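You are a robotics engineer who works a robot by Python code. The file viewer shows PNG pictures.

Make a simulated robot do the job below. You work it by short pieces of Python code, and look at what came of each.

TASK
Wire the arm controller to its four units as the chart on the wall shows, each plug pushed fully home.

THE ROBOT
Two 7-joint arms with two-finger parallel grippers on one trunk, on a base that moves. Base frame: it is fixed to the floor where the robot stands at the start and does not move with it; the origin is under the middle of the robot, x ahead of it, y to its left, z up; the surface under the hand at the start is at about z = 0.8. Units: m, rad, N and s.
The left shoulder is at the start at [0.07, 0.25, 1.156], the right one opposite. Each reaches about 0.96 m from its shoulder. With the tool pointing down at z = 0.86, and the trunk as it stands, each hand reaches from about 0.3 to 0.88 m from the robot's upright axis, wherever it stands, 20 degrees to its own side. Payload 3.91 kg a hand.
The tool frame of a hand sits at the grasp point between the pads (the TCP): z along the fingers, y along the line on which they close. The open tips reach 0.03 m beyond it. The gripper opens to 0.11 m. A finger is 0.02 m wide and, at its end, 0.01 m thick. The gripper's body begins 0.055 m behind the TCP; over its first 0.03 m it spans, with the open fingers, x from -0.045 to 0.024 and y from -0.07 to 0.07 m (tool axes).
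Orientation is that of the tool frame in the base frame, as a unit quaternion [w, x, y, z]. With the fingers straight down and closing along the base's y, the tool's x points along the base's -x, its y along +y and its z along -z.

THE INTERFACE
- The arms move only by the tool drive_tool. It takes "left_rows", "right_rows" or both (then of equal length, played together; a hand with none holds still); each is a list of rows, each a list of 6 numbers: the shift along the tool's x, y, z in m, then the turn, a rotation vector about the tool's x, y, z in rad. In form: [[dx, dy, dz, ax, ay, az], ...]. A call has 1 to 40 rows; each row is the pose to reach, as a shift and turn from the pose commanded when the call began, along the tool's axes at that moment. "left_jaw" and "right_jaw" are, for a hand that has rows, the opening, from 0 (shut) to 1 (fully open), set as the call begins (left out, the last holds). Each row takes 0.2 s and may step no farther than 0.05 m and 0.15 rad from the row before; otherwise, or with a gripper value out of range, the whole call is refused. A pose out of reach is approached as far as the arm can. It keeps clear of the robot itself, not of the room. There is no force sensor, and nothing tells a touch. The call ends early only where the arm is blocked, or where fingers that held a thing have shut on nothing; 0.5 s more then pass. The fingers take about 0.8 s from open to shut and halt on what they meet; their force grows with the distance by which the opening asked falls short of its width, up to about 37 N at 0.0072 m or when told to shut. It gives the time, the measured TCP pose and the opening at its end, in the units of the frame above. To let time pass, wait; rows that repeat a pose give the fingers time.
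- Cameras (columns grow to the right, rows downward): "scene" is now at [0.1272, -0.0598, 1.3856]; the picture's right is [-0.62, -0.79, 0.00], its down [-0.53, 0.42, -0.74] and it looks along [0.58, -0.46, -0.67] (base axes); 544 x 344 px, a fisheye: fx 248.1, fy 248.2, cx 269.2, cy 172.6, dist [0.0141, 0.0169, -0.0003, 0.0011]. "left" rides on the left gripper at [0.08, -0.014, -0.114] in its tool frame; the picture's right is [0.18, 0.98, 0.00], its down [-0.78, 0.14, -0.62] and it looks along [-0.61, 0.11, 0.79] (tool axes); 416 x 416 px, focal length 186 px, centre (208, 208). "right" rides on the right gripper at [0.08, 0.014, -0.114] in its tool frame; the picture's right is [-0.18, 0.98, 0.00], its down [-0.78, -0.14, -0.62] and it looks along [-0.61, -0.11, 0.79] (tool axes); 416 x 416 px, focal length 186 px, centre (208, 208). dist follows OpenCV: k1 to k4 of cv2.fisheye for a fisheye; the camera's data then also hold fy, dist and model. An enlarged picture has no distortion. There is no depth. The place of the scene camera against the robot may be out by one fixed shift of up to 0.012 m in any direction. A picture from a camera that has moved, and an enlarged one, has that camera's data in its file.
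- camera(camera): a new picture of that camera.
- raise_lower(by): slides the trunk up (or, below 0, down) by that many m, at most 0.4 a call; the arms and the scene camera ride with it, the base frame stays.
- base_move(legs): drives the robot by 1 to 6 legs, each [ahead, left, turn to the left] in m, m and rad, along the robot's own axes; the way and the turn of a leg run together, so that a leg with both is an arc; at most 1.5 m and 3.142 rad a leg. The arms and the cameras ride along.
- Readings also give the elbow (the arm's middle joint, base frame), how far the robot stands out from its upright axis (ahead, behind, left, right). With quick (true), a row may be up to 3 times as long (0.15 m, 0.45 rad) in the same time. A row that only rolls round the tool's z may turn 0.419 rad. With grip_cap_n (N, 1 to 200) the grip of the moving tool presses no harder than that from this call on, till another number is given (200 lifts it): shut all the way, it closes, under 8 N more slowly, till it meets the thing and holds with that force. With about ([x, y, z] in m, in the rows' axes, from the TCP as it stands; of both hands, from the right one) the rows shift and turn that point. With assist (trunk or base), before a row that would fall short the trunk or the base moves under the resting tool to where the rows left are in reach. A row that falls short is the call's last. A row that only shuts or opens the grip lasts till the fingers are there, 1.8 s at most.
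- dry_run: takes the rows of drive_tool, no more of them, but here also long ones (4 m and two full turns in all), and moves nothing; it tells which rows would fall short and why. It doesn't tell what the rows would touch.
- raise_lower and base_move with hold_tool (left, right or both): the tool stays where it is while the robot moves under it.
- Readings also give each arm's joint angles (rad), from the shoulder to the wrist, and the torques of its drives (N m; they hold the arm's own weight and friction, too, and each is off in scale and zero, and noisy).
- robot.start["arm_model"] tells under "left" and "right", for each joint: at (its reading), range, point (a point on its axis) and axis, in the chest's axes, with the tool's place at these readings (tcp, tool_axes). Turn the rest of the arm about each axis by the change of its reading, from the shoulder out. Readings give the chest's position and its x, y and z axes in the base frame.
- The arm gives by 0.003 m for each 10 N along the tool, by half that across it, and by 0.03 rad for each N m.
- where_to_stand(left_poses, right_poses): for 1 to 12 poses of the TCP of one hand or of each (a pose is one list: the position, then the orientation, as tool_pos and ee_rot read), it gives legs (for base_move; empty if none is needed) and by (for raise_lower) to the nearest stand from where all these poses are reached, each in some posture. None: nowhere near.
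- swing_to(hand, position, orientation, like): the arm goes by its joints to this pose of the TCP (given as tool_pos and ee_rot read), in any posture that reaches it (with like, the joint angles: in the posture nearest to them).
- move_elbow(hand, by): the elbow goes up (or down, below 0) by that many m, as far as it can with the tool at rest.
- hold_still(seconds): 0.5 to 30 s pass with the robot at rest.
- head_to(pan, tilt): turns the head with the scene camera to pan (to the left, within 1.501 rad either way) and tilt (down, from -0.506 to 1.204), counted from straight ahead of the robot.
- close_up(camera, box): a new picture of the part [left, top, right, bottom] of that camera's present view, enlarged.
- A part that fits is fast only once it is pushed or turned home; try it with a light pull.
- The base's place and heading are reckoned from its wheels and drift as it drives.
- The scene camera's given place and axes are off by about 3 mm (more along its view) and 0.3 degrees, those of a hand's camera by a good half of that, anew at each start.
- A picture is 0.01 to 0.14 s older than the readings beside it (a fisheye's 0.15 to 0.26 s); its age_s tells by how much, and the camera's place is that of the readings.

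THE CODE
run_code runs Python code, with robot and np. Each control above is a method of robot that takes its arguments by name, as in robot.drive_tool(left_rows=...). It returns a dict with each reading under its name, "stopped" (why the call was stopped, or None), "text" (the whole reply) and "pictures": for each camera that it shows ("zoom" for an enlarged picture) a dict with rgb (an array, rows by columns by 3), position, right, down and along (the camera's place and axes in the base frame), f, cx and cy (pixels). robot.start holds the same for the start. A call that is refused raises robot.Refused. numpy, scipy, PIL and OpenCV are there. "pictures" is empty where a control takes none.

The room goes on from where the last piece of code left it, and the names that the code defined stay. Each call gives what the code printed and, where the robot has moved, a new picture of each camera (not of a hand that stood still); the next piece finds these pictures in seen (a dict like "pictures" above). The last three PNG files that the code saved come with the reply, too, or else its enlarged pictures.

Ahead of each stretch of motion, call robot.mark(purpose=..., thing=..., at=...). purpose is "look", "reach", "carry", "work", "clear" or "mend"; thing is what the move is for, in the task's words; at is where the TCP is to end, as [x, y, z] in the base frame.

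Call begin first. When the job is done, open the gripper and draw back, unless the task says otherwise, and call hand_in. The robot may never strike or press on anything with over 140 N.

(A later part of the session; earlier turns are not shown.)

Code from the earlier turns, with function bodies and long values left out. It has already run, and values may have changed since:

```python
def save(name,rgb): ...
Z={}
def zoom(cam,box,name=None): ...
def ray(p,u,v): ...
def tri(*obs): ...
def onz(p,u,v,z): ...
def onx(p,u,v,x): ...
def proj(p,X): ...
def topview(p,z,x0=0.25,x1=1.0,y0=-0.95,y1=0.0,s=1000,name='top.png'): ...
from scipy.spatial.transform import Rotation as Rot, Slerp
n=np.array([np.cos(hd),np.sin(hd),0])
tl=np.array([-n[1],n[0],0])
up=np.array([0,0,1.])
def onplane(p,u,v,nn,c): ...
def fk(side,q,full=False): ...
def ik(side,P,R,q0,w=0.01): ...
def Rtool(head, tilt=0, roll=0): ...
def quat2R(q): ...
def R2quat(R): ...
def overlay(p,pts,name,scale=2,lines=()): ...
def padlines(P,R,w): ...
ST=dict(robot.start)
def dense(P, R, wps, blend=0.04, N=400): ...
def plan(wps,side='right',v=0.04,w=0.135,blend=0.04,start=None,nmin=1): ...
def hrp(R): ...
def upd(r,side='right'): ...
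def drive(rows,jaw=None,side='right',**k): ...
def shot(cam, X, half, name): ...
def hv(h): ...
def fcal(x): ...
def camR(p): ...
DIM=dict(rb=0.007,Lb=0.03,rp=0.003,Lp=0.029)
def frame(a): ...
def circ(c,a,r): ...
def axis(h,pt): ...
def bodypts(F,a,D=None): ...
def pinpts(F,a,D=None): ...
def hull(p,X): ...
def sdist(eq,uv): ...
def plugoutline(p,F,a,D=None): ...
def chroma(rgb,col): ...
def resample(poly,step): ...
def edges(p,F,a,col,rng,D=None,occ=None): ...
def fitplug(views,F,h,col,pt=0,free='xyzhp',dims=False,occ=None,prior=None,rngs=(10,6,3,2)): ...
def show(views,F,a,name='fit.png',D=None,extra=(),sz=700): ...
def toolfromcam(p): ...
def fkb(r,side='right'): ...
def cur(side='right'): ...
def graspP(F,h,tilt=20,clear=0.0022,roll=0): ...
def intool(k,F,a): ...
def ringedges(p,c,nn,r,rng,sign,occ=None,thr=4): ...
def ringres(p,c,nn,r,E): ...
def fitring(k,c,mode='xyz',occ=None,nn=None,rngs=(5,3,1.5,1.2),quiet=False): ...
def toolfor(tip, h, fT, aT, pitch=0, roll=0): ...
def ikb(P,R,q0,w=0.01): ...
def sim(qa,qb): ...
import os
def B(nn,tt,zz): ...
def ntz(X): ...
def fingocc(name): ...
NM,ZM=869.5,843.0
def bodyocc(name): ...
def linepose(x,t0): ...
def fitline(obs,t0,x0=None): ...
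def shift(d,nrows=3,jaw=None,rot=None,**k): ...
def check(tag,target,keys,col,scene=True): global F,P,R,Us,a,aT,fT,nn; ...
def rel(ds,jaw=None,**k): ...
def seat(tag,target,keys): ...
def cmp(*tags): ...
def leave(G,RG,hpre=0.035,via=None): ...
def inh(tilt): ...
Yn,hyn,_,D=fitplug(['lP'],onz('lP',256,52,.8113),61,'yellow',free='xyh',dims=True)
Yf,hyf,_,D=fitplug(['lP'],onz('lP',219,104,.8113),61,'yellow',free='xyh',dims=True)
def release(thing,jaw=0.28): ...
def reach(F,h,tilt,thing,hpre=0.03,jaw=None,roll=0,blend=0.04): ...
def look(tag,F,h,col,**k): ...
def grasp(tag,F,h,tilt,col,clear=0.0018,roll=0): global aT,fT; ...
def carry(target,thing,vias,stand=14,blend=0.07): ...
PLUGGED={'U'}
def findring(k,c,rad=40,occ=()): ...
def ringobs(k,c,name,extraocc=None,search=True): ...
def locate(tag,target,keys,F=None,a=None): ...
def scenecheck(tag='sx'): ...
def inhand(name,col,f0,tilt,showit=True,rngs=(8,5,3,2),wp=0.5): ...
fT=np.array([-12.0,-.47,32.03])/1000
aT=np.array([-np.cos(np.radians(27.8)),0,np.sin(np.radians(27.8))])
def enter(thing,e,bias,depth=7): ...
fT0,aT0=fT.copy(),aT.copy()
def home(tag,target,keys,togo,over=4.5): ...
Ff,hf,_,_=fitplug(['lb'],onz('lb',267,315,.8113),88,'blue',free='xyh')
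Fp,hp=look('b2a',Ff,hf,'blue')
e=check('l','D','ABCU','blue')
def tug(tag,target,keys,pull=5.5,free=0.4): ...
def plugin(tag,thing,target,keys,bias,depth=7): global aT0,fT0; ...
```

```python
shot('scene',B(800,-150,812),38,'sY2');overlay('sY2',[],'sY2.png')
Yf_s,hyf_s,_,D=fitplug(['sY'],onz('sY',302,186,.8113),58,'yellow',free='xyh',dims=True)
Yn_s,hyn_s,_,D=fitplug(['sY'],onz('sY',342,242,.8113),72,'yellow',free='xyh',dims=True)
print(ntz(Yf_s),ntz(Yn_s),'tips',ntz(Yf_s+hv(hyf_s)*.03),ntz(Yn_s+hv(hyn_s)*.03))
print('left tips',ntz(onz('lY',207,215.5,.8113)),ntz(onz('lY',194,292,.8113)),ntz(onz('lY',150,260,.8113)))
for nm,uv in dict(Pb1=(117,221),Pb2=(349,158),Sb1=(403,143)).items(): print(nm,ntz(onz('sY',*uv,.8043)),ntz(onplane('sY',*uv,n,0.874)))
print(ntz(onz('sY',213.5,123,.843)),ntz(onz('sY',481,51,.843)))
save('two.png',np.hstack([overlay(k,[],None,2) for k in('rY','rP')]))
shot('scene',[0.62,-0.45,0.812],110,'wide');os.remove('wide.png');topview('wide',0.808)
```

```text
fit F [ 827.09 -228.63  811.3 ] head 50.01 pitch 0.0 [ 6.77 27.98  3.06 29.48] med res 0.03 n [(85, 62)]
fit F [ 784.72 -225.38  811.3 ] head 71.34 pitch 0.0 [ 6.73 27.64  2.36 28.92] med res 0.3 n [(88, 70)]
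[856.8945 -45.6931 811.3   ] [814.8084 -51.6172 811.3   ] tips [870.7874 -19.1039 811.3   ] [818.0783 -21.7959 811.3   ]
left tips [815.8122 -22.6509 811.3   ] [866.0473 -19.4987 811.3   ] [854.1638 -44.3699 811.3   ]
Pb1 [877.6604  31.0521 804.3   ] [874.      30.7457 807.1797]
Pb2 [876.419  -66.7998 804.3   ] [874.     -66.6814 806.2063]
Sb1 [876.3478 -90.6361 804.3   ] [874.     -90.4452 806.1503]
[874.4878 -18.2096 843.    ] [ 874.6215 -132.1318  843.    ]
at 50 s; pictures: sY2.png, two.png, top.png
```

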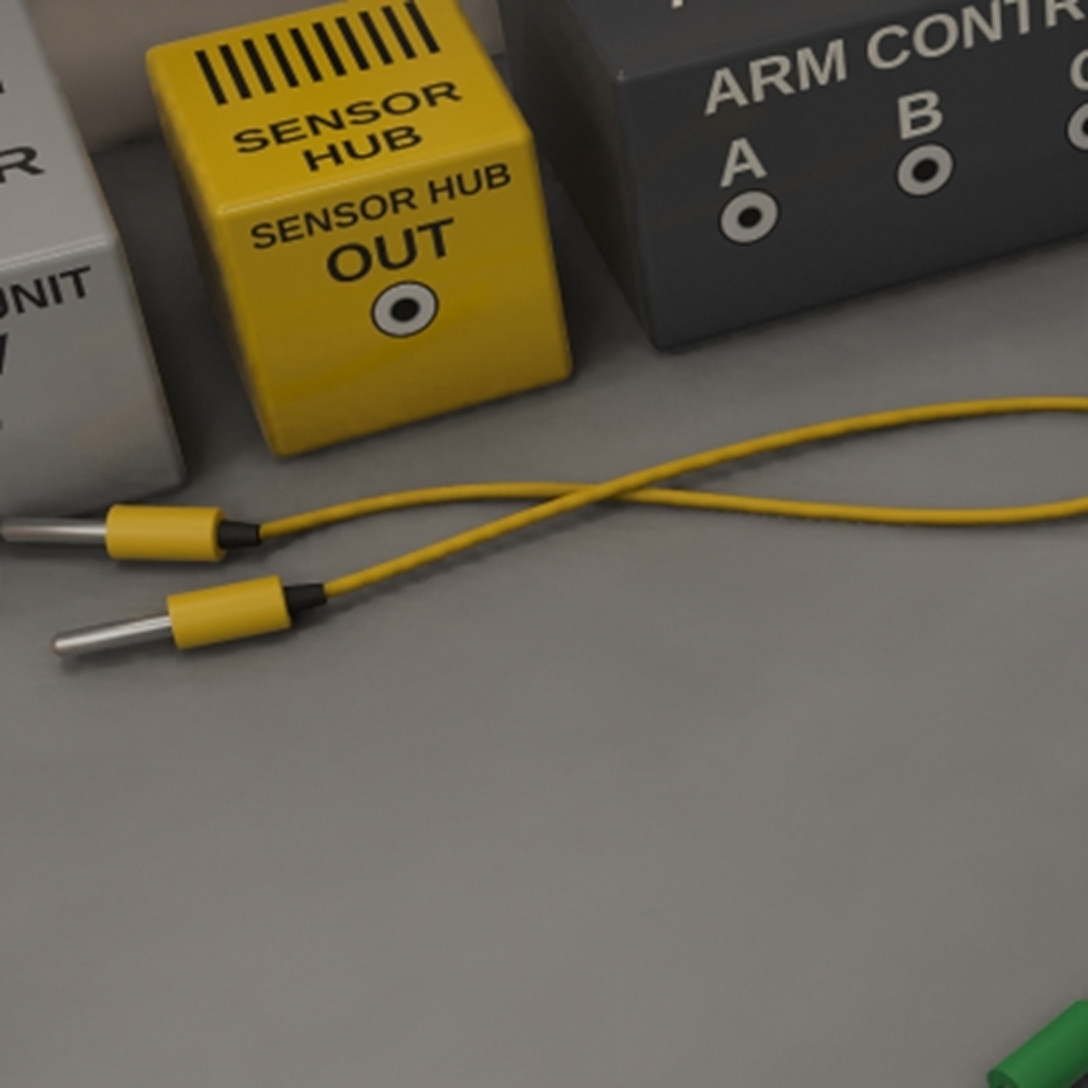

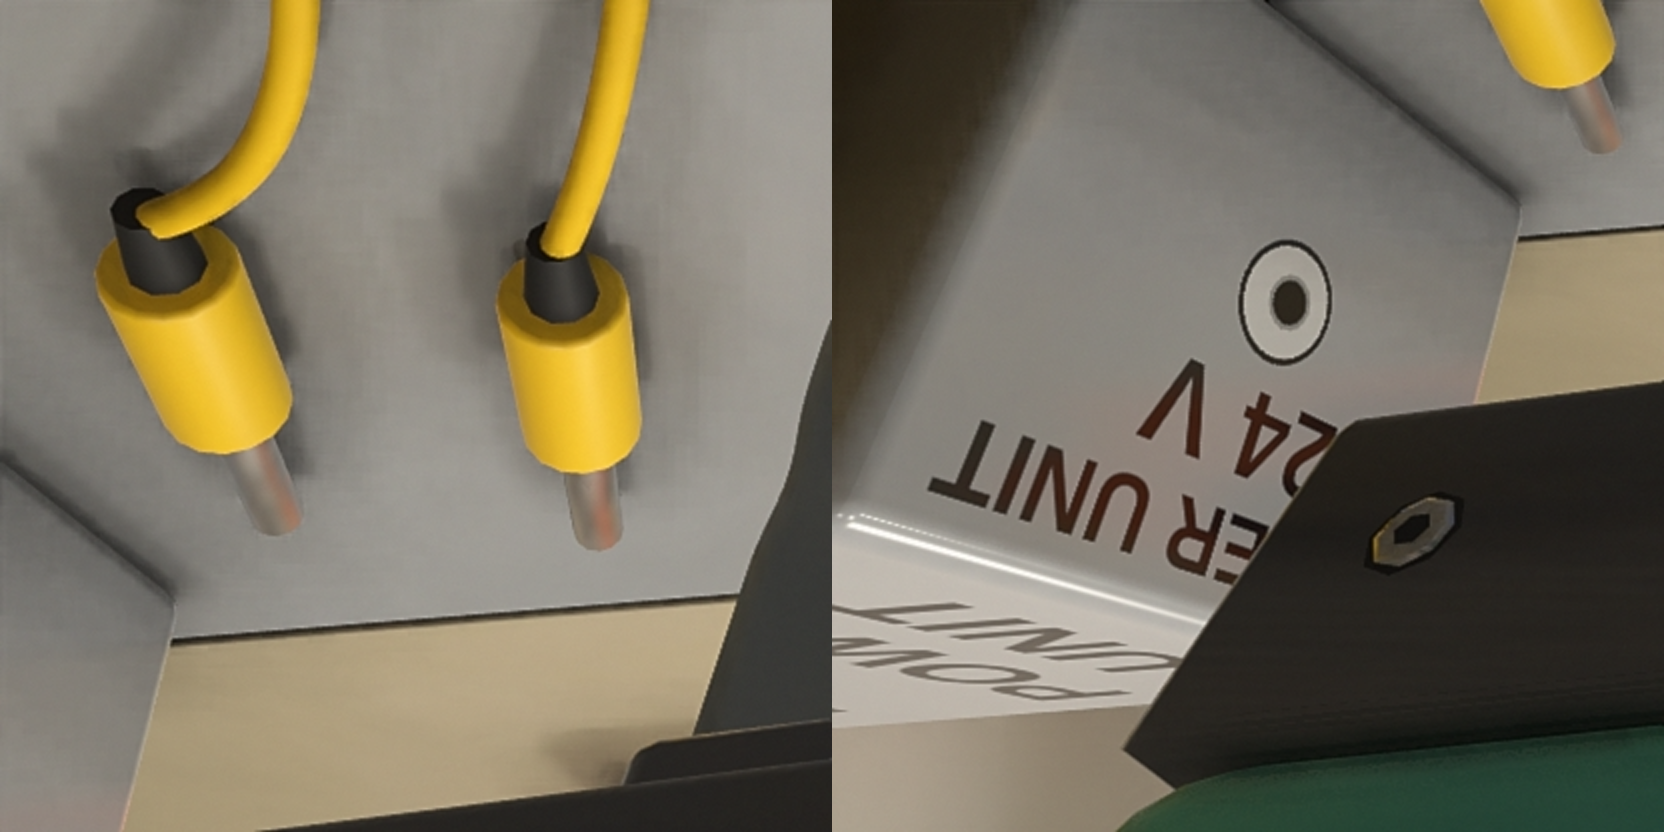

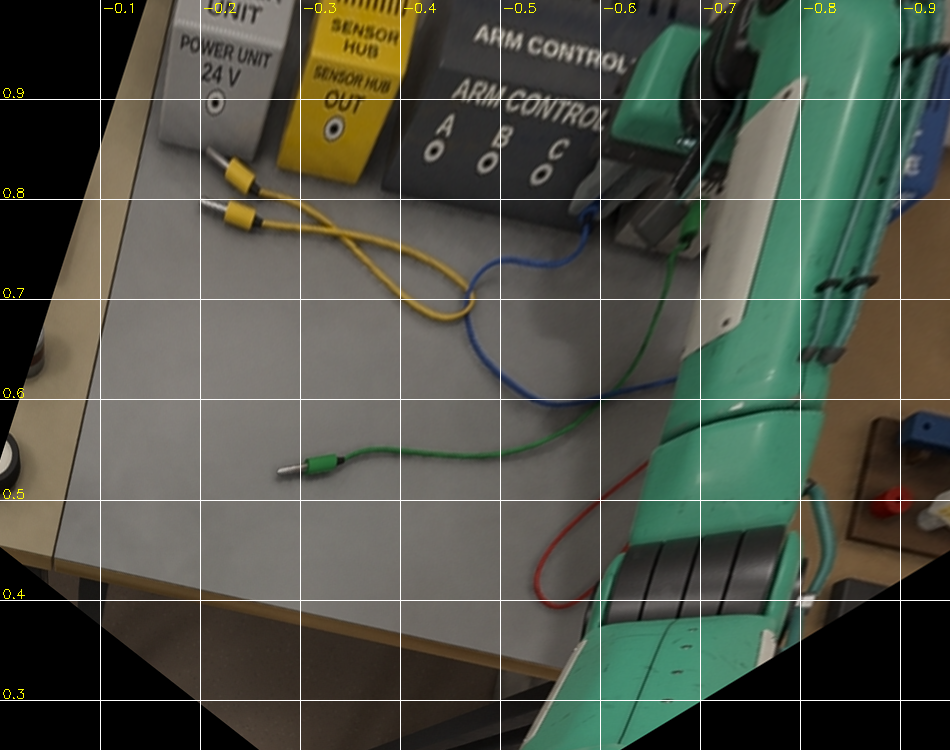

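```python
p=robot.camera(camera='right')['pictures']['right'];P,R=cur()
def toolray(u,v,axis_,val):
    o,d=ray(p,u,v);o=R.T@(o-P);d=R.T@d;return (o+d*(val-o[axis_])/d[axis_])*1000
for uv in [(77,248),(336,216)]: print('rail low edge',toolray(*uv,2,-0.055))
for uv in [(56,291),(366,254),(2,385)]: print('rail top / green',toolray(*uv,0,0.024))
print('P top edge',ntz(onplane('rP',140,308,n,0.8715)),ntz(onplane('rP',15,262,n,0.8715)),'ring',ntz(onplane('rP',226,151,n,0.870)))
BOX=[(-68,32,888),(-174,-89,887),(-416,-196,898),(-523,-438,888),(-645,-545,888)]
def bodycloud(w=0.03):
    g=lambda a,b,m:np.linspace(a,b,m)
    pts=[[x,y,z] for x in g(-.024,.024,7) for y in g(-.061,.061,15) for z in g(-.055,-.11,6)]
    pts+=[[x,y,z] for x in g(-.045,-.024,4) for y in g(-.04,.04,9) for z in g(-.055,-.11,6)]
    pts+=[[x,s*(w/2+(.011 if z>.003 else .016)),z] for x in(-.011,.011) for s in(-1,1) for z in g(-.055,.027,12)]
    pts+=[[.09+x,.016+y,-.125+z] for x in(-.03,0,.03) for y in(-.025,0,.025) for z in(-.03,0,.03)]
    return np.array(pts)
def clearance(P,R,w=0.03):
    X=P+bodycloud(w)@R.T;N,T,H=X@n*1000,X@tl*1000,X[:,2]*1000;best=1e9
    for t0,t1,top in BOX:
        q=np.c_[870-N,np.maximum(t0-T,T-t1),H-top];d=np.linalg.norm(np.maximum(q,0),axis=1)+np.minimum(q.max(1),0);best=min(best,d.min())
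    return round(best,1)
Yn=B(812,-52.3,810.3);hyn=71.3
for tilt in(10,15,20):
    print(tilt,[clearance(*graspP(Yn,hh,tilt,roll=ro),0.024) for hh in(71.3,66) for ro in(-5,0,5)])
print(Rtool(71,20,-5)[:,2]@n)
```

```text
rail low edge [ 20.9283 -61.5222 -55.    ]
rail low edge [ 20.3105  58.0432 -55.    ]
rail top / green [ 24.     -53.3584 -79.0396]
rail top / green [ 24.      54.8633 -77.0599]
rail top / green [  24.      -50.6866 -104.6656]
P top edge [871.5    -28.5944 888.1411] [871.5    -63.3876 885.8312] ring [870.     -19.7371 843.1711]
10 [np.float64(7.5), np.float64(1.7), np.float64(-2.7), np.float64(9.6), np.float64(3.3), np.float64(-0.3)]
15 [np.float64(7.5), np.float64(1.5), np.float64(-2.8), np.float64(11.1), np.float64(4.3), np.float64(-0.6)]
20 [np.float64(7.6), np.float64(1.8), np.float64(-3.0), np.float64(11.9), np.float64(5.4), np.float64(-0.9)]
0.12066766110253718
at 50 s; pictures: none, as the robot has not moved
```

```python
def graspP(F,h,tilt=20,clear=0.0022,roll=0):
    R=Rtool(h,tilt,roll);t=np.radians(tilt);u=np.cross(hv(h),R[:,1])
    back=0.026*np.sin(t)+0.0084*np.cos(t)+0.0047
    return F-hv(h)*back+u*(-0.007+clear+0.026*np.cos(t)+0.011*np.sin(t))+R[:,1]*0.00046,R
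def rowsclear(rows,start=None,w=0.03):
    P,R=start or cur();return [clearance(P+R@np.array(r[:3]),R@Rot.from_rotvec(r[3:]).as_matrix(),w) for r in rows]
PLUGGED.add('D')
release('blue plug in socket D')
G,RG=graspP(Yn,68,18,0.003,-5);P,R=cur()
robot.mark(purpose='reach',thing='yellow lead, first plug',at=G.tolist())
rows=plan([(B(780,-220,915),Rtool(35,20,-2)),(G+up*0.06-n*0.01-tl*0.015,Rtool(66,18,-5)),(G+up*0.025-n*0.002,RG)])
print(min(rowsclear(rows)));t=robot.dry_run(right_rows=rows)['text'];assert 'every row' in t,t
drive(rows,jaw=0.21)
Fp,hp=look('y1a',Yn,hyn,'yellow');print(ntz(Fp))
Yf,hyf=look('y1f',B(854,-46,810.3),50,'yellow');print(ntz(Yf))
G,RG=graspP(Fp,68,18,0.003,-5);print('clear',clearance(G,RG,0.023))
print('far plug in tool at grasp',[(RG.T@(Yf-hv(hyf)*s-G)*1000).round(1) for s in(0,.028,.038)])
```

```text
t 52.2 stopped None P [ 0.714  -0.552   0.9065] head,tilt,roll [-12.37  22.72   0.19] w 0.0313
   q [0.798, 0.803, -0.36, 1.293, 0.778, -1.525, 0.237] tau [23.58, 12.19, 11.54, 5.97, 0.17, 0.21, 0.12] elbow [0.2832, -0.5335, 0.9739] chest [0.0047, -0.0019, 1.1543]
27.8
t 55.2 stopped None P [ 0.77   -0.2413  0.858 ] head,tilt,roll [68.01 17.42 -4.67] w 0.0235
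   q [0.998, 0.435, -0.705, 1.131, 0.997, -1.534, -0.812] tau [29.72, 4.23, 10.71, 5.99, 0.23, 0.29, 0.14] elbow [0.3864, -0.4088, 0.9686] chest [0.0058, -0.0013, 1.1552]
fit F [ 782.26 -224.85  810.3 ] head 69.53 pitch 0.0  med res 0.18 n [(191, 88)]
fit F [ 782.27 -224.83  810.3 ] head 69.53 pitch 0.0  med res 0.23 n [(191, 86)]
[812.3002 -51.6068 810.2952]
fit F [ 824.21 -227.76  810.3 ] head 50.01 pitch 0.0  med res 0.22 n [(110, 9)]
fit F [ 824.17 -227.8   810.34] head 49.99 pitch 0.0  med res 0.18 n [(110, 9)]
[853.8616 -45.5071 810.3391]
clear 12.1
far plug in tool at grasp [array([-23.5, -40.3,  36.6]), array([  1.6, -31.7,  27.7]), array([ 10.6, -28.6,  24.5])]
at 55 s; pictures: scene, right, y1a.png, y1f.png
```

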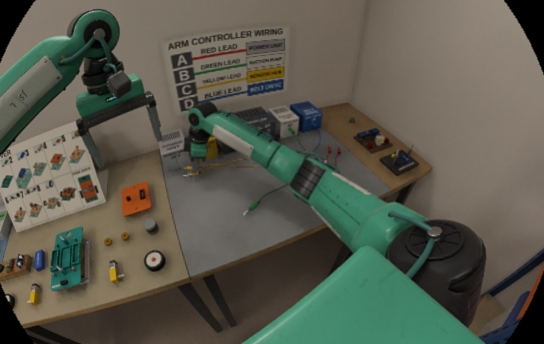

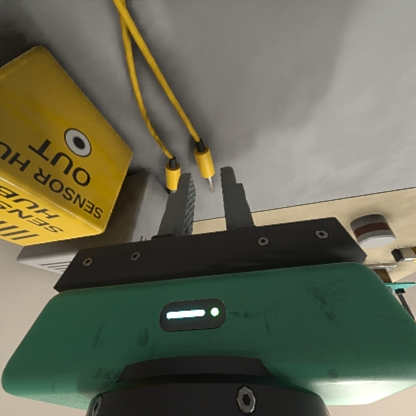

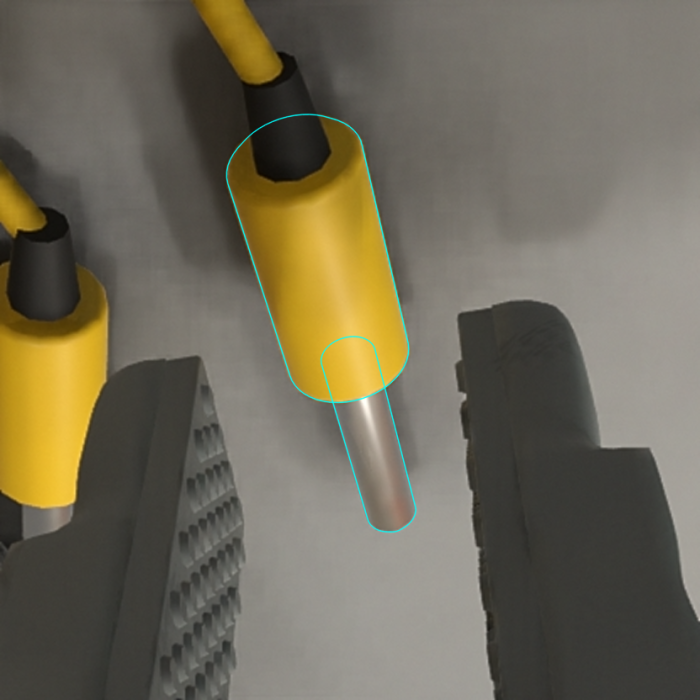

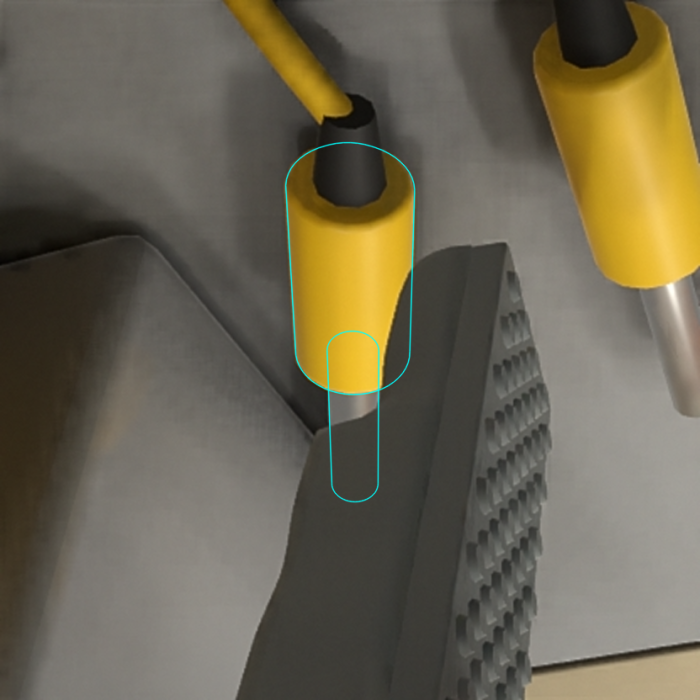

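```python
grasp('y1c',Fp-n*0.0005,68.5,18,'yellow',clear=0.0026,roll=-5)
```

```text
t 56.1 stopped None P [ 0.7716 -0.2446  0.8356] head,tilt,roll [68.44 18.38 -5.13] w 0.0235
   q [0.967, 0.433, -0.703, 1.11, 0.993, -1.482, -0.848] tau [29.44, 3.97, 10.42, 6.37, 0.44, 0.27, 0.01] elbow [0.3815, -0.404, 0.9579] chest [0.0058, -0.0013, 1.1552]
t 56.7 stopped None P [ 0.7717 -0.2446  0.8351] head,tilt,roll [68.37 18.33 -5.12] w 0.0125
   q [0.967, 0.435, -0.702, 1.112, 0.995, -1.484, -0.846] tau [29.29, 3.2, 10.81, 5.39, 0.27, 0.35, 0.04] elbow [0.3815, -0.404, 0.9579] chest [0.0057, -0.0013, 1.1552]
fit F [ 781.74 -225.68  810.34] head 69.21 pitch 1.1  med res 0.18 n [(67, 42)]
in tool F [-12.4   -0.18  30.3 ] tip [-41.06   0.21  39.15] tilt 17.16 yaw 0.74
at 57 s; pictures: scene, right, y1c.png
```

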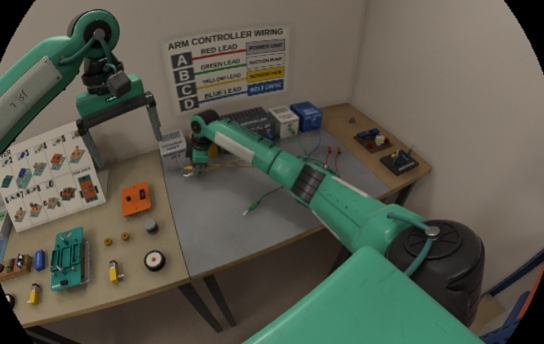

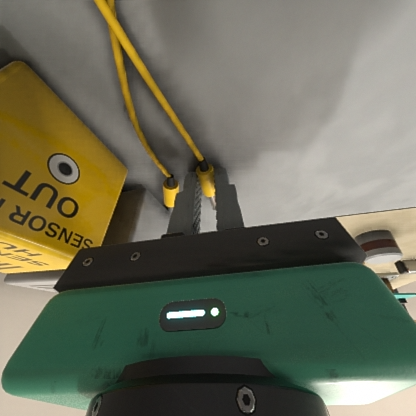

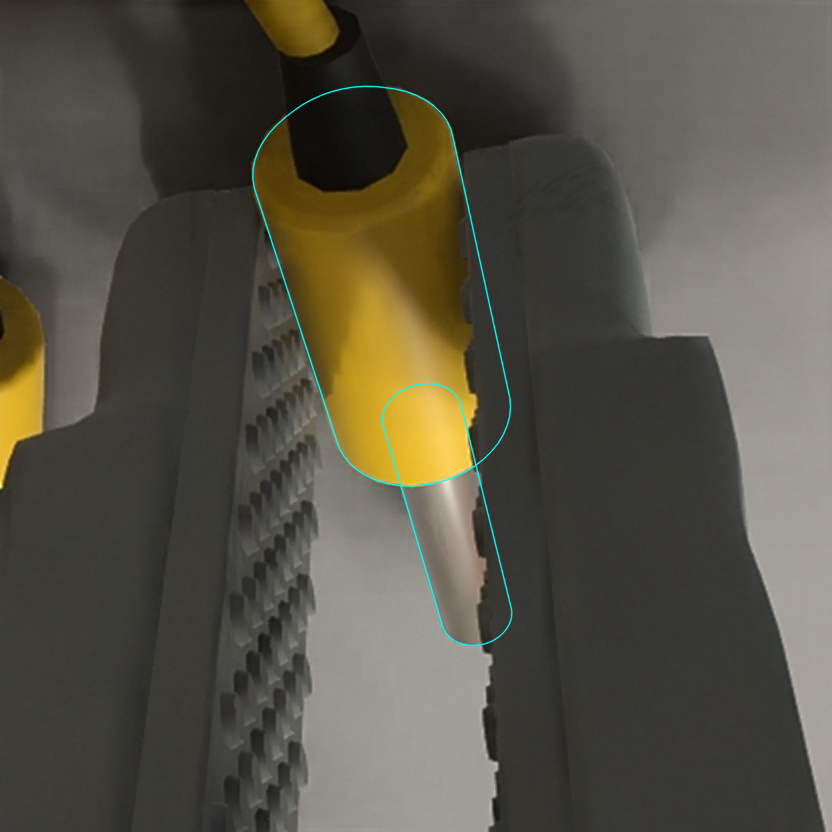

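```python
aT[1]=0.004
carry('C','yellow lead, first plug, to socket C',lambda P,Pe:[(P-n*0.025+up*0.075,66),(B(660,-200,910),25),(Pe-n*0.07+up*0.025,-10)],blend=0.06)
e=check('n','C','ABDU','yellow')
shot('scene',B(780,-170,812),50,'sY2');overlay('sY2',[],'sY2.png')
```

```text
t 60.3 stopped None P [ 0.7178 -0.4986  0.8661] head,tilt,roll [-12.16  17.23  -0.02] w 0.0125
   q [0.798, 0.728, -0.426, 1.281, 0.754, -1.576, 0.307] tau [24.7, 11.14, 10.63, 6.08, 0.06, 0.18, 0.03] elbow [0.3007, -0.5093, 0.9568] chest [0.0054, -0.0017, 1.1556]
fit F [ 738.22 -503.25  840.84] head -11.56 pitch -0.07  med res 0.19 n [(66, 26)]
in tool F [-12.51  -0.24  30.29] tip [-41.15   0.08  39.21] tilt 17.3 yaw 0.6
  line [ 0.9   0.04  0.52  0.05 -0.06] {'A': ([0.2, -0.0], 166), 'C': ([-0.0, -0.0], 59), 'B': ([-0.1, 0.0], 178), 'D': ([-0.2, 0.0], 21), 'U': ([-0.0, -0.0], 98)}
tip - socket [-11.34  -0.39  -2.71] body front - socket [-41.33  -0.83  -2.67] yaw 0.79 pitch -0.07
at 60 s; pictures: scene, right, check.png, sY2.png
```

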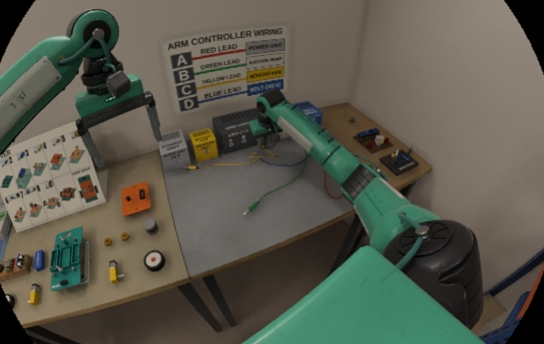

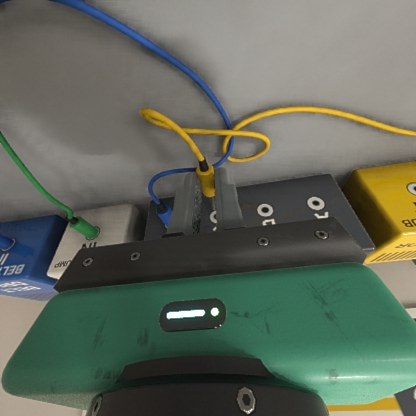

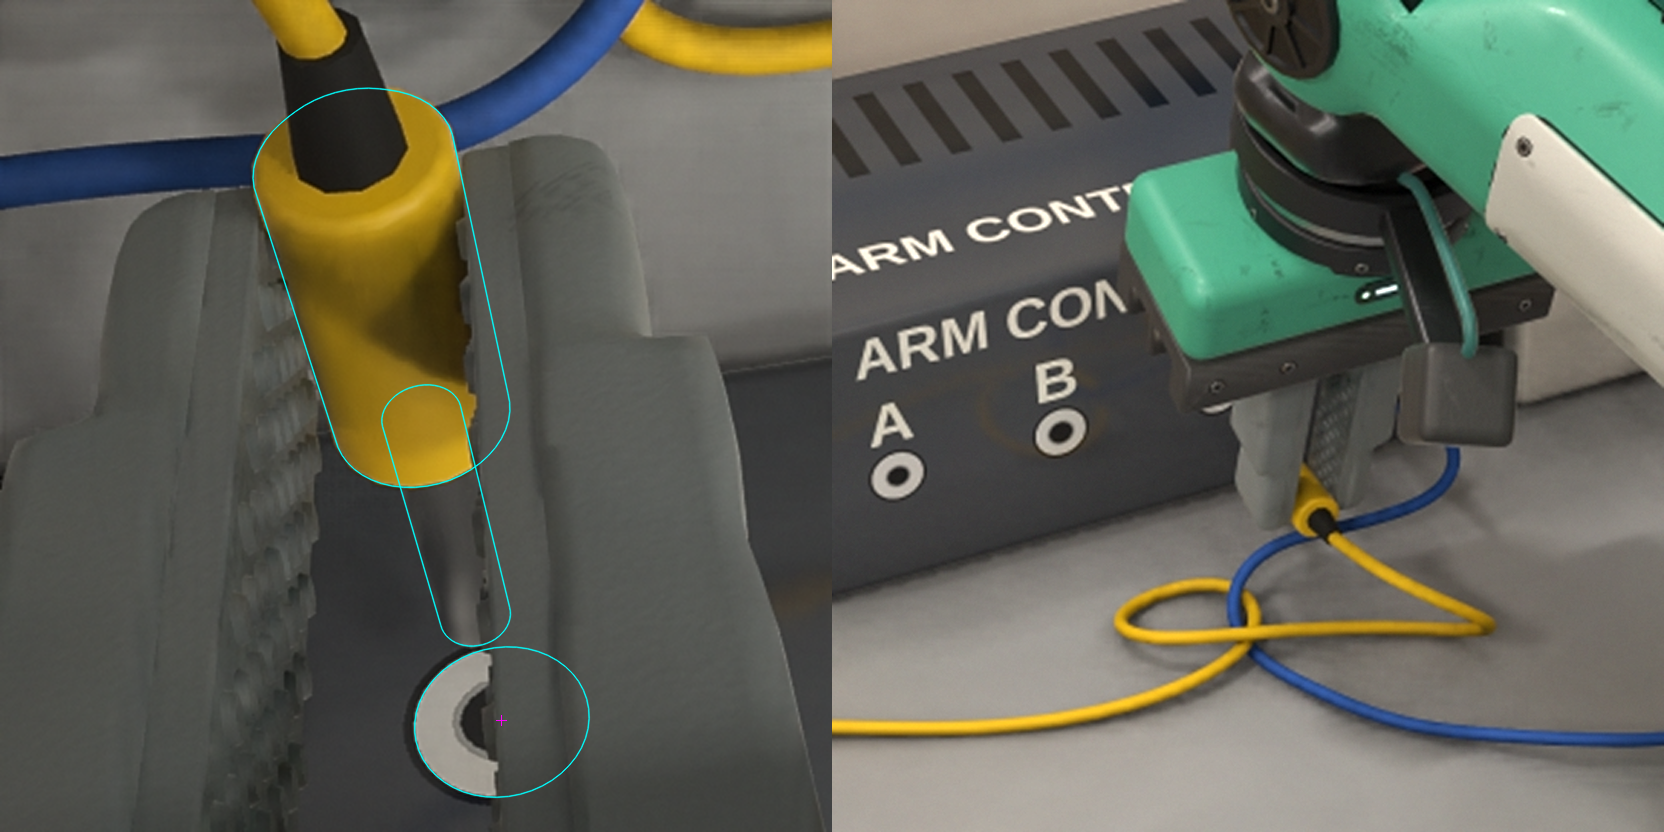

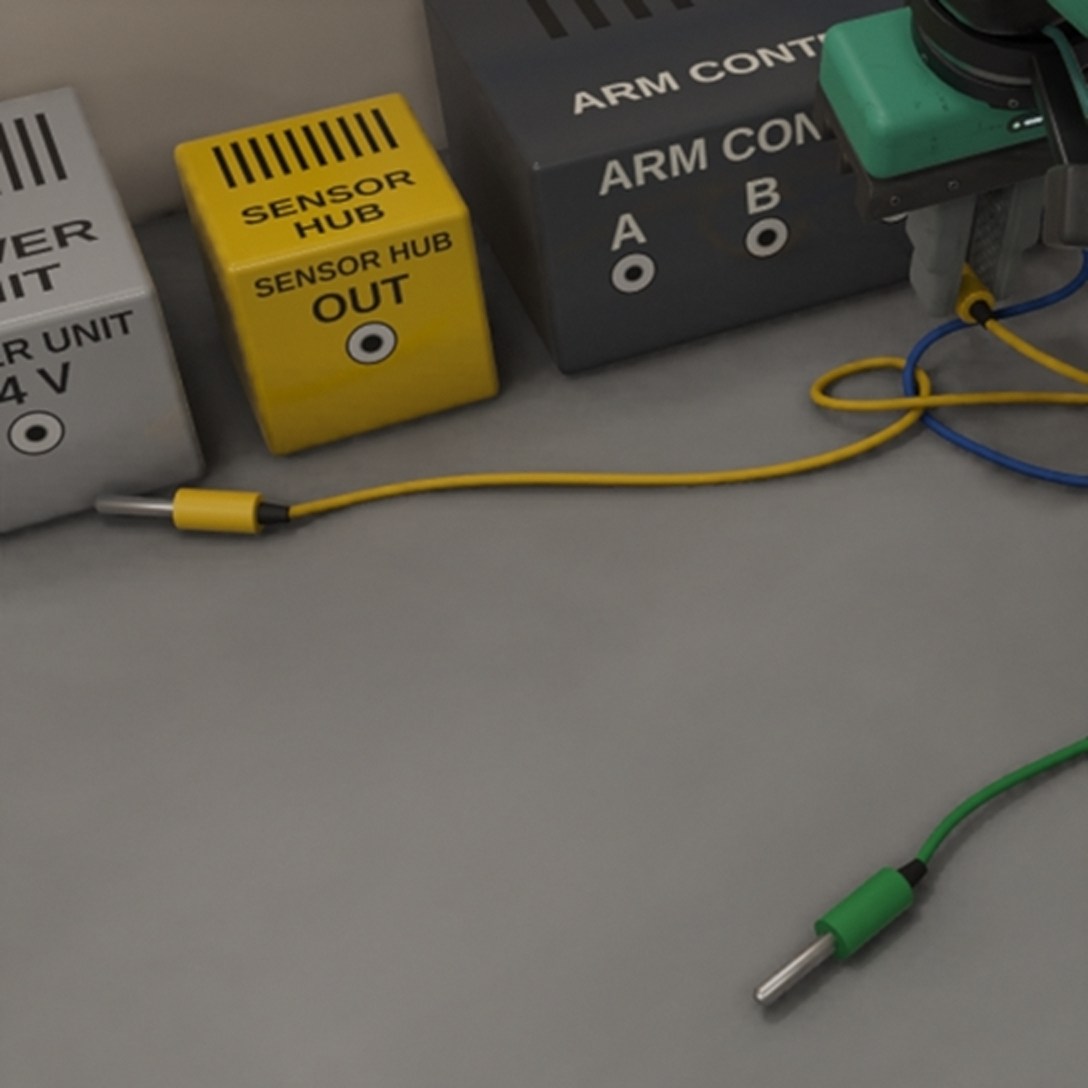

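```python
def tug(tag,target,keys,pull=6.5,free=0.4):
    push=(ST['right_joint torques'][5]-free)/0.21
    back=(push+pull)/2.8;print('push about',round(push,1),'N; back',round(back,1))
    rel([(-back*.6,0,0),(-back,0,0)])
    return seat(tag,target,keys)
plugin('o','yellow plug into socket C','C','ABDU',np.array([1.2,0,-0.75]))
shot('scene',B(780,-170,812),50,'sY2');overlay('sY2',[],'sY2.png')
```

```text
t 61.7 stopped None P [ 0.7372 -0.4994  0.8683] head,tilt,roll [-13.53  16.94  -0.13] w 0.0125
   q [0.857, 0.691, -0.445, 1.192, 0.724, -1.566, 0.295] tau [28.03, 8.76, 10.96, 7.78, 0.35, 0.89, 0.01] elbow [0.3172, -0.5016, 0.9653] chest [0.0059, -0.002, 1.1555]
  line [ 0.22  1.53  0.31 -0.13  0.01] {'A': ([0.1, 0.0], 176), 'C': ([-0.1, 0.0], 69), 'B': ([-0.1, 0.0], 189), 'D': ([-0.3, 0.2], 84), 'U': ([0.3, 0.2], 99)}
grip point - socket [-21.75   0.55  -0.29]
t 63.1 stopped None P [ 0.7597 -0.5053  0.869 ] head,tilt,roll [-13.2   16.44  -0.16] w 0.0125
   q [0.934, 0.646, -0.468, 1.051, 0.707, -1.538, 0.236] tau [35.25, 5.85, 11.62, 7.81, -0.27, 3.92, 0.08] elbow [0.3411, -0.4826, 0.9778] chest [0.0028, -0.0012, 1.155]
  line [0.77 0.82 0.83 0.01 0.07] {'A': ([0.3, 0.0], 163), 'B': ([0.1, -0.0], 205), 'D': ([-0.2, 0.0], 116), 'U': ([0.1, 0.0], 109)}
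grip point - socket [ 0.81  0.37 -0.35]
push about 17.8 N; back 8.7
t 63.8 stopped None P [ 0.7592 -0.5058  0.8678] head,tilt,roll [-13.36  17.53  -0.17] w 0.0125
   q [0.909, 0.66, -0.459, 1.096, 0.705, -1.531, 0.255] tau [26.83, 6.76, 9.63, 6.78, 1.05, -0.93, -0.01] elbow [0.337, -0.4895, 0.9713] chest [0.0072, -0.0021, 1.1542]
  line [ 0.93  0.14  0.11 -0.07  0.04] {'A': ([0.3, -0.1], 98), 'B': ([0.2, -0.0], 194), 'D': ([-0.3, -0.0], 116), 'U': ([0.2, 0.1], 108)}
grip point - socket [ 0.74  0.42 -0.43]
at 64 s; pictures: scene, right, cmp.png, sY2.png
```

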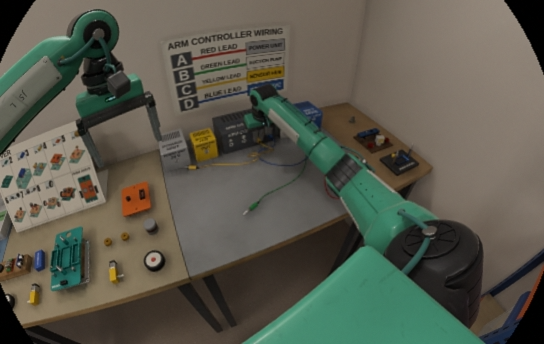

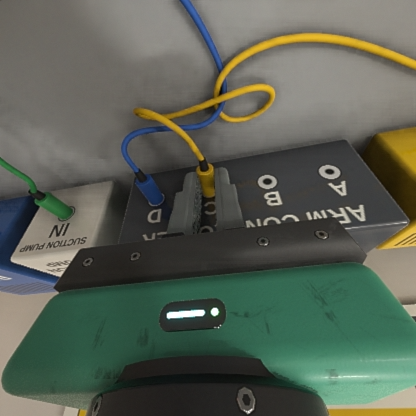

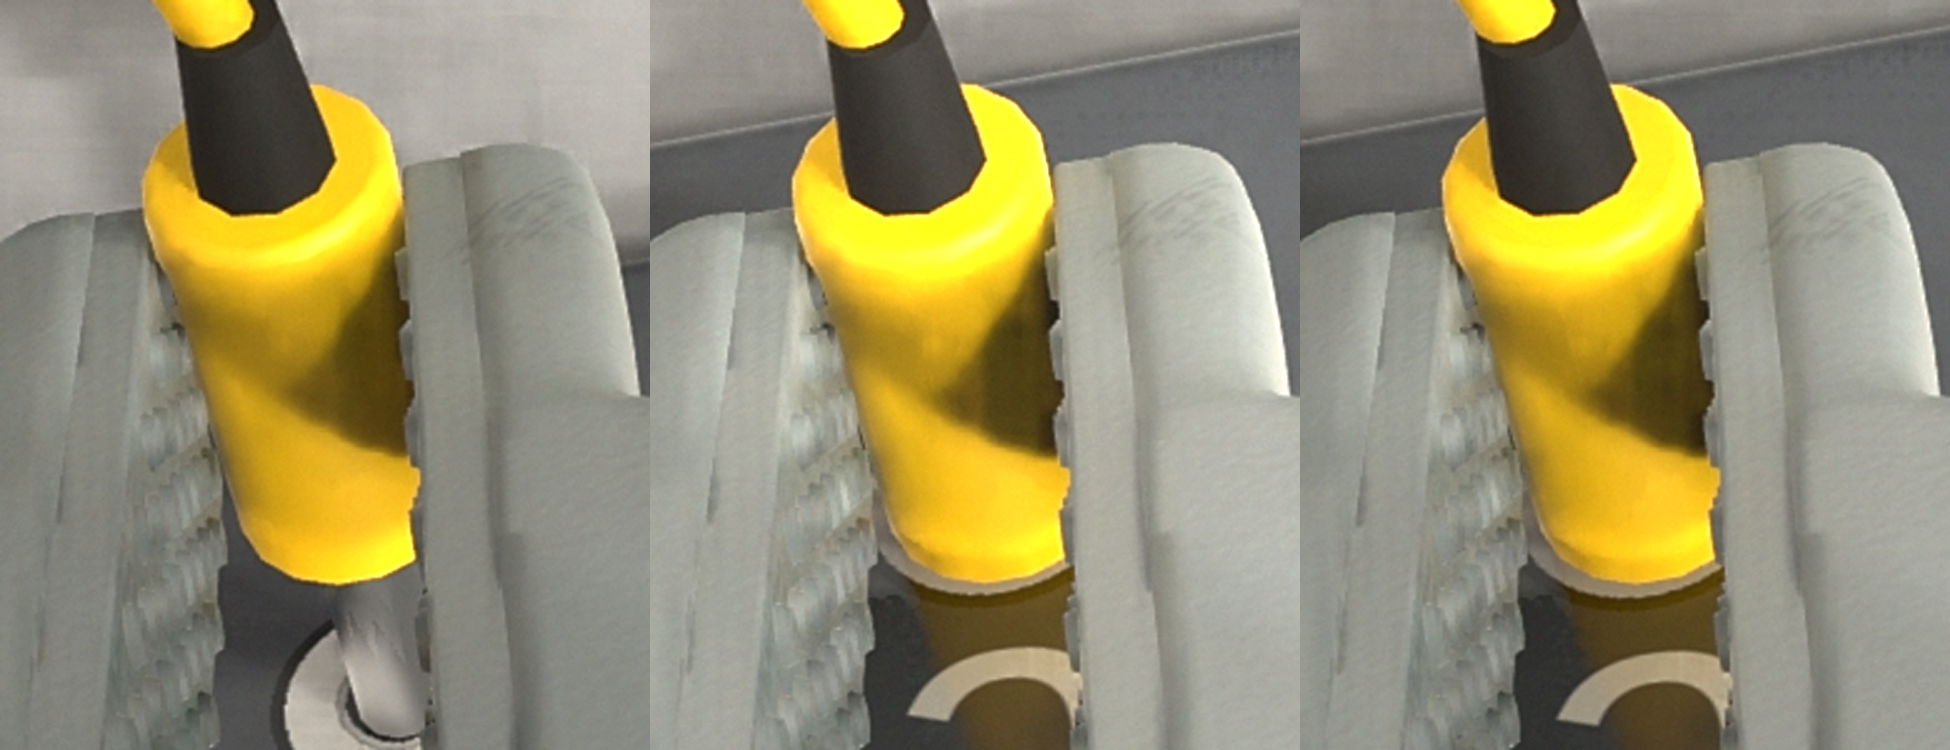

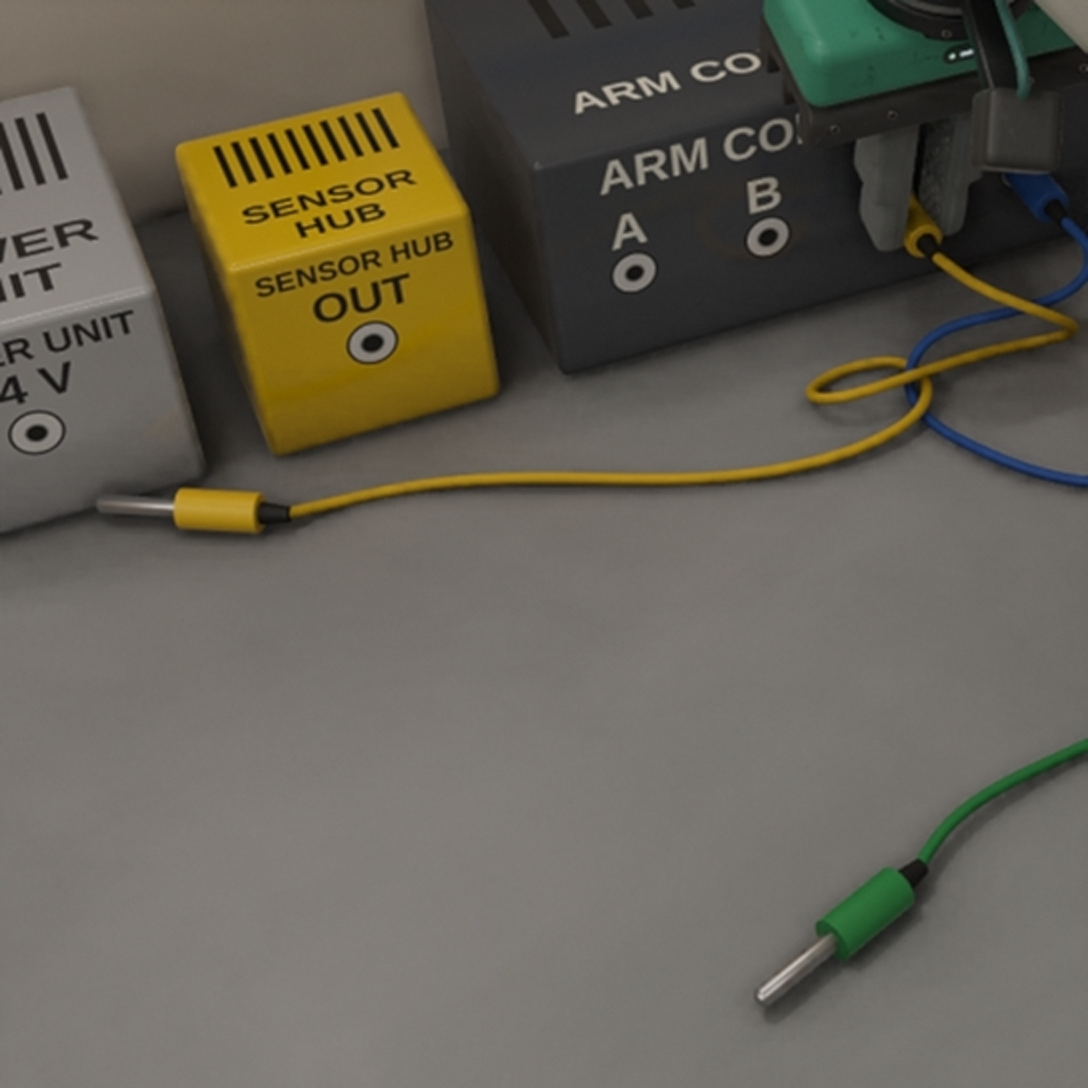

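```python
SOFF=B(-2.2,-0.2,0)
lead=[onz('sY2',u/2,v/2,.8065)+SOFF for u,v in[(290,513),(345,498),(400,486),(480,478),(540,478),(600,479),(650,480),(700,478),(800,465)]]
for X in lead: print(ntz(X).round(1))
print('direct',max((clearance(*graspP(Yf,hh,tilt,0.003+abs(ro)*.0001,roll=ro),0.02),hh,tilt,ro) for hh in(30,40,50) for tilt in(0,5,10,15) for ro in(0,-5,-10)))
for i in(3,4,5,6):
    print(i,[(hh,tilt,clearance(lead[i]+up*.026-hv(hh)*.026*np.sin(np.radians(tilt)),Rtool(hh,tilt),0.025)) for hh in(35,45,55) for tilt in(0,10)])
for k in('g1c','b1c','b2c','y1c'):
    P_,R_=Z[k]['P'],Z[k]['R'];print(k,min((P_+R_@np.array([.011,y,.026]))[2] for y in(-.016,.016)))
```

```text
[839.6 -88.6 806.5]
[ 839.2 -107.6  806.5]
[ 837.2 -126.5  806.5]
[ 829.3 -152.8  806.5]
[ 820.3 -171.7  806.5]
[ 810.7 -190.4  806.5]
[ 802.7 -206.   806.5]
[ 796.1 -222.1  806.5]
[ 787.6 -256.2  806.5]
direct (np.float64(4.1), 30, 15, -10)
3 [(35, 0, np.float64(0.5)), (35, 10, np.float64(-0.0)), (45, 0, np.float64(-2.1)), (45, 10, np.float64(-1.5)), (55, 0, np.float64(-2.4)), (55, 10, np.float64(-4.2))]
4 [(35, 0, np.float64(-5.2)), (35, 10, np.float64(-1.7)), (45, 0, np.float64(-1.8)), (45, 10, np.float64(-2.6)), (55, 0, np.float64(-3.5)), (55, 10, np.float64(-4.2))]
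5 [(35, 0, np.float64(-1.9)), (35, 10, np.float64(7.9)), (45, 0, np.float64(-5.0)), (45, 10, np.float64(2.7)), (55, 0, np.float64(-3.1)), (55, 10, np.float64(-0.7))]
6 [(35, 0, np.float64(6.2)), (35, 10, np.float64(15.9)), (45, 0, np.float64(3.0)), (45, 10, np.float64(10.8)), (55, 0, np.float64(1.8)), (55, 10, np.float64(7.3))]
g1c 0.8038478780205779
b1c 0.8036153412063038
b2c 0.8031867974922953
y1c 0.8056314940944601
at 64 s; pictures: none, as the robot has not moved
```

```python
rel([(2.5,0,0)]);PLUGGED.add('C')
release('yellow plug in socket C',jaw=0.24)
RL=Rtool(38,11);corner=np.array([0.007,-.00046,0.0268])
X=lead[6].copy();X[2]=0.8033;G=X-RL@corner;print(clearance(G,RL,0.027))
robot.mark(purpose='reach',thing='yellow lead, near its second plug',at=G.tolist())
rows=plan([(G+up*0.075-n*0.008-tl*0.02,Rtool(30,12)),(G+up*0.025,RL)])
print(min(rowsclear(rows)));t=robot.dry_run(right_rows=rows)['text'];assert 'every row' in t,t
drive(rows)
shot('right',lead[6],45,'yl');overlay('yl',lead[4:8],'yl.png')
Us,nn=locate('p','A','SB')
Fp,hp=look('y2f',Yf,hyf,'yellow');print(ntz(Fp))
```

```text
t 64.2 stopped None P [ 0.7592 -0.5058  0.8679] head,tilt,roll [-13.37  17.47  -0.18] w 0.0125
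   q [0.913, 0.656, -0.461, 1.089, 0.705, -1.529, 0.251] tau [28.54, 6.67, 9.61, 7.56, 0.83, -0.31, 0.01] elbow [0.3359, -0.4854, 0.9727] chest [0.0065, -0.0028, 1.1555]
t 66.0 stopped None P [ 0.7336 -0.4991  0.9128] head,tilt,roll [-13.41  17.38  -0.14] w 0.0266
   q [0.899, 0.709, -0.428, 1.241, 0.737, -1.644, 0.302] tau [26.92, 9.05, 10.72, 5.02, 0.2, 0.16, 0.09] elbow [0.3254, -0.504, 0.9769] chest [0.0046, -0.0022, 1.1546]
11.2
20.0
t 68.4 stopped None P [ 0.7399 -0.3718  0.8562] head,tilt,roll [38.17 10.82  0.01] w 0.0266
   q [0.929, 0.585, -0.592, 1.183, 0.92, -1.651, -0.424] tau [27.48, 7.04, 10.59, 5.92, 0.19, 0.11, 0.14] elbow [0.3541, -0.4632, 0.9688] chest [0.0047, -0.002, 1.1546]
  line [ 0.96 -1.51  0.86  0.05  0.1 ] {'A': ([0.2, 0.2], 118), 'B': ([-0.2, -0.1], 218)}
fit F [ 825.83 -226.83  810.34] head 101.02 pitch 0.0  med res 0.12 n [(9, 2)]
fit F [ 821.34 -231.75  814.06] head 106.76 pitch 0.0  med res 0.23 n [(10, 6)]
[851.95   -49.9741 814.0596]
at 68 s; pictures: scene, right, yl.png, y2f.png
```

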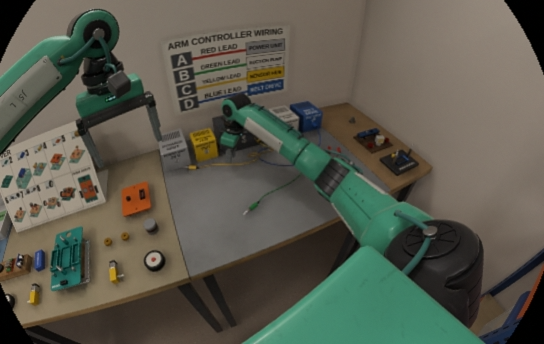

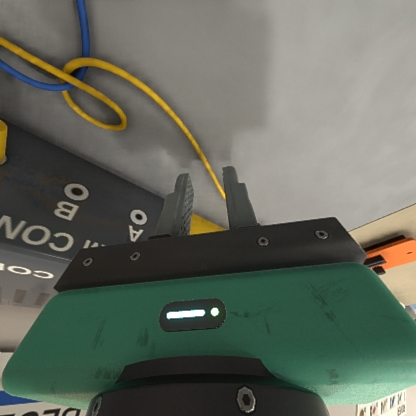

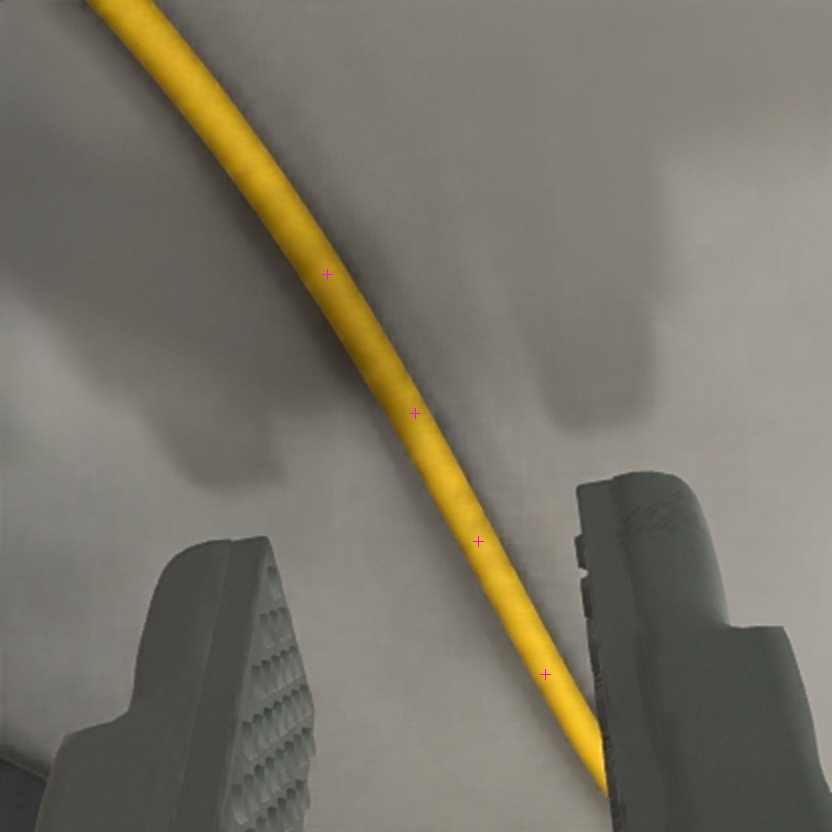

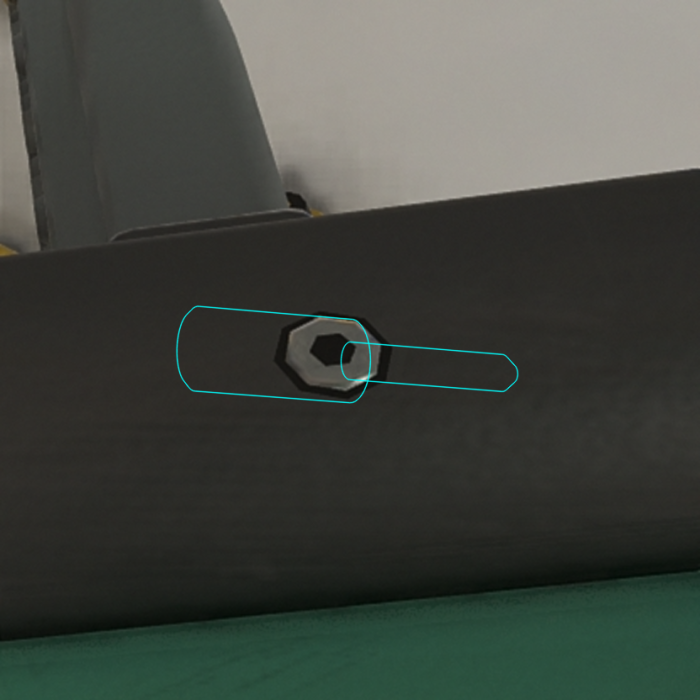

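```python
drive(plan([(G+up*0.0007,RL)],v=0.015))
drive([[0]*6],jaw=0.01)
P,R=cur();shot('right',P+R@corner,35,'yl');overlay('yl',[],'yl.png');Us,nn=locate('p','B','BC')
shot('scene',P+R@corner,16,'sl')
```

```text
t 69.5 stopped None P [ 0.7409 -0.3705  0.831 ] head,tilt,roll [38.1  10.81  0.12] w 0.0266
   q [0.904, 0.574, -0.597, 1.155, 0.908, -1.607, -0.438] tau [27.82, 6.9, 10.19, 5.46, 0.12, 0.11, 0.14] elbow [0.352, -0.4585, 0.9557] chest [0.0048, -0.0019, 1.1546]
t 70.1 stopped None P [ 0.7402 -0.3724  0.8306] head,tilt,roll [38.12 11.35  0.21] w 0.0028
   q [0.901, 0.576, -0.592, 1.155, 0.913, -1.602, -0.442] tau [26.66, 5.58, 9.95, 6.11, 0.38, -0.08, 0.11] elbow [0.3502, -0.4594, 0.9556] chest [0.0047, -0.002, 1.1546]
  line [ 1.53 -1.75 -0.86 -0.   -0.  ] {'B': ([0.0, -0.0], 274)}
at 70 s; pictures: scene, right, yl.png, sl.png
```

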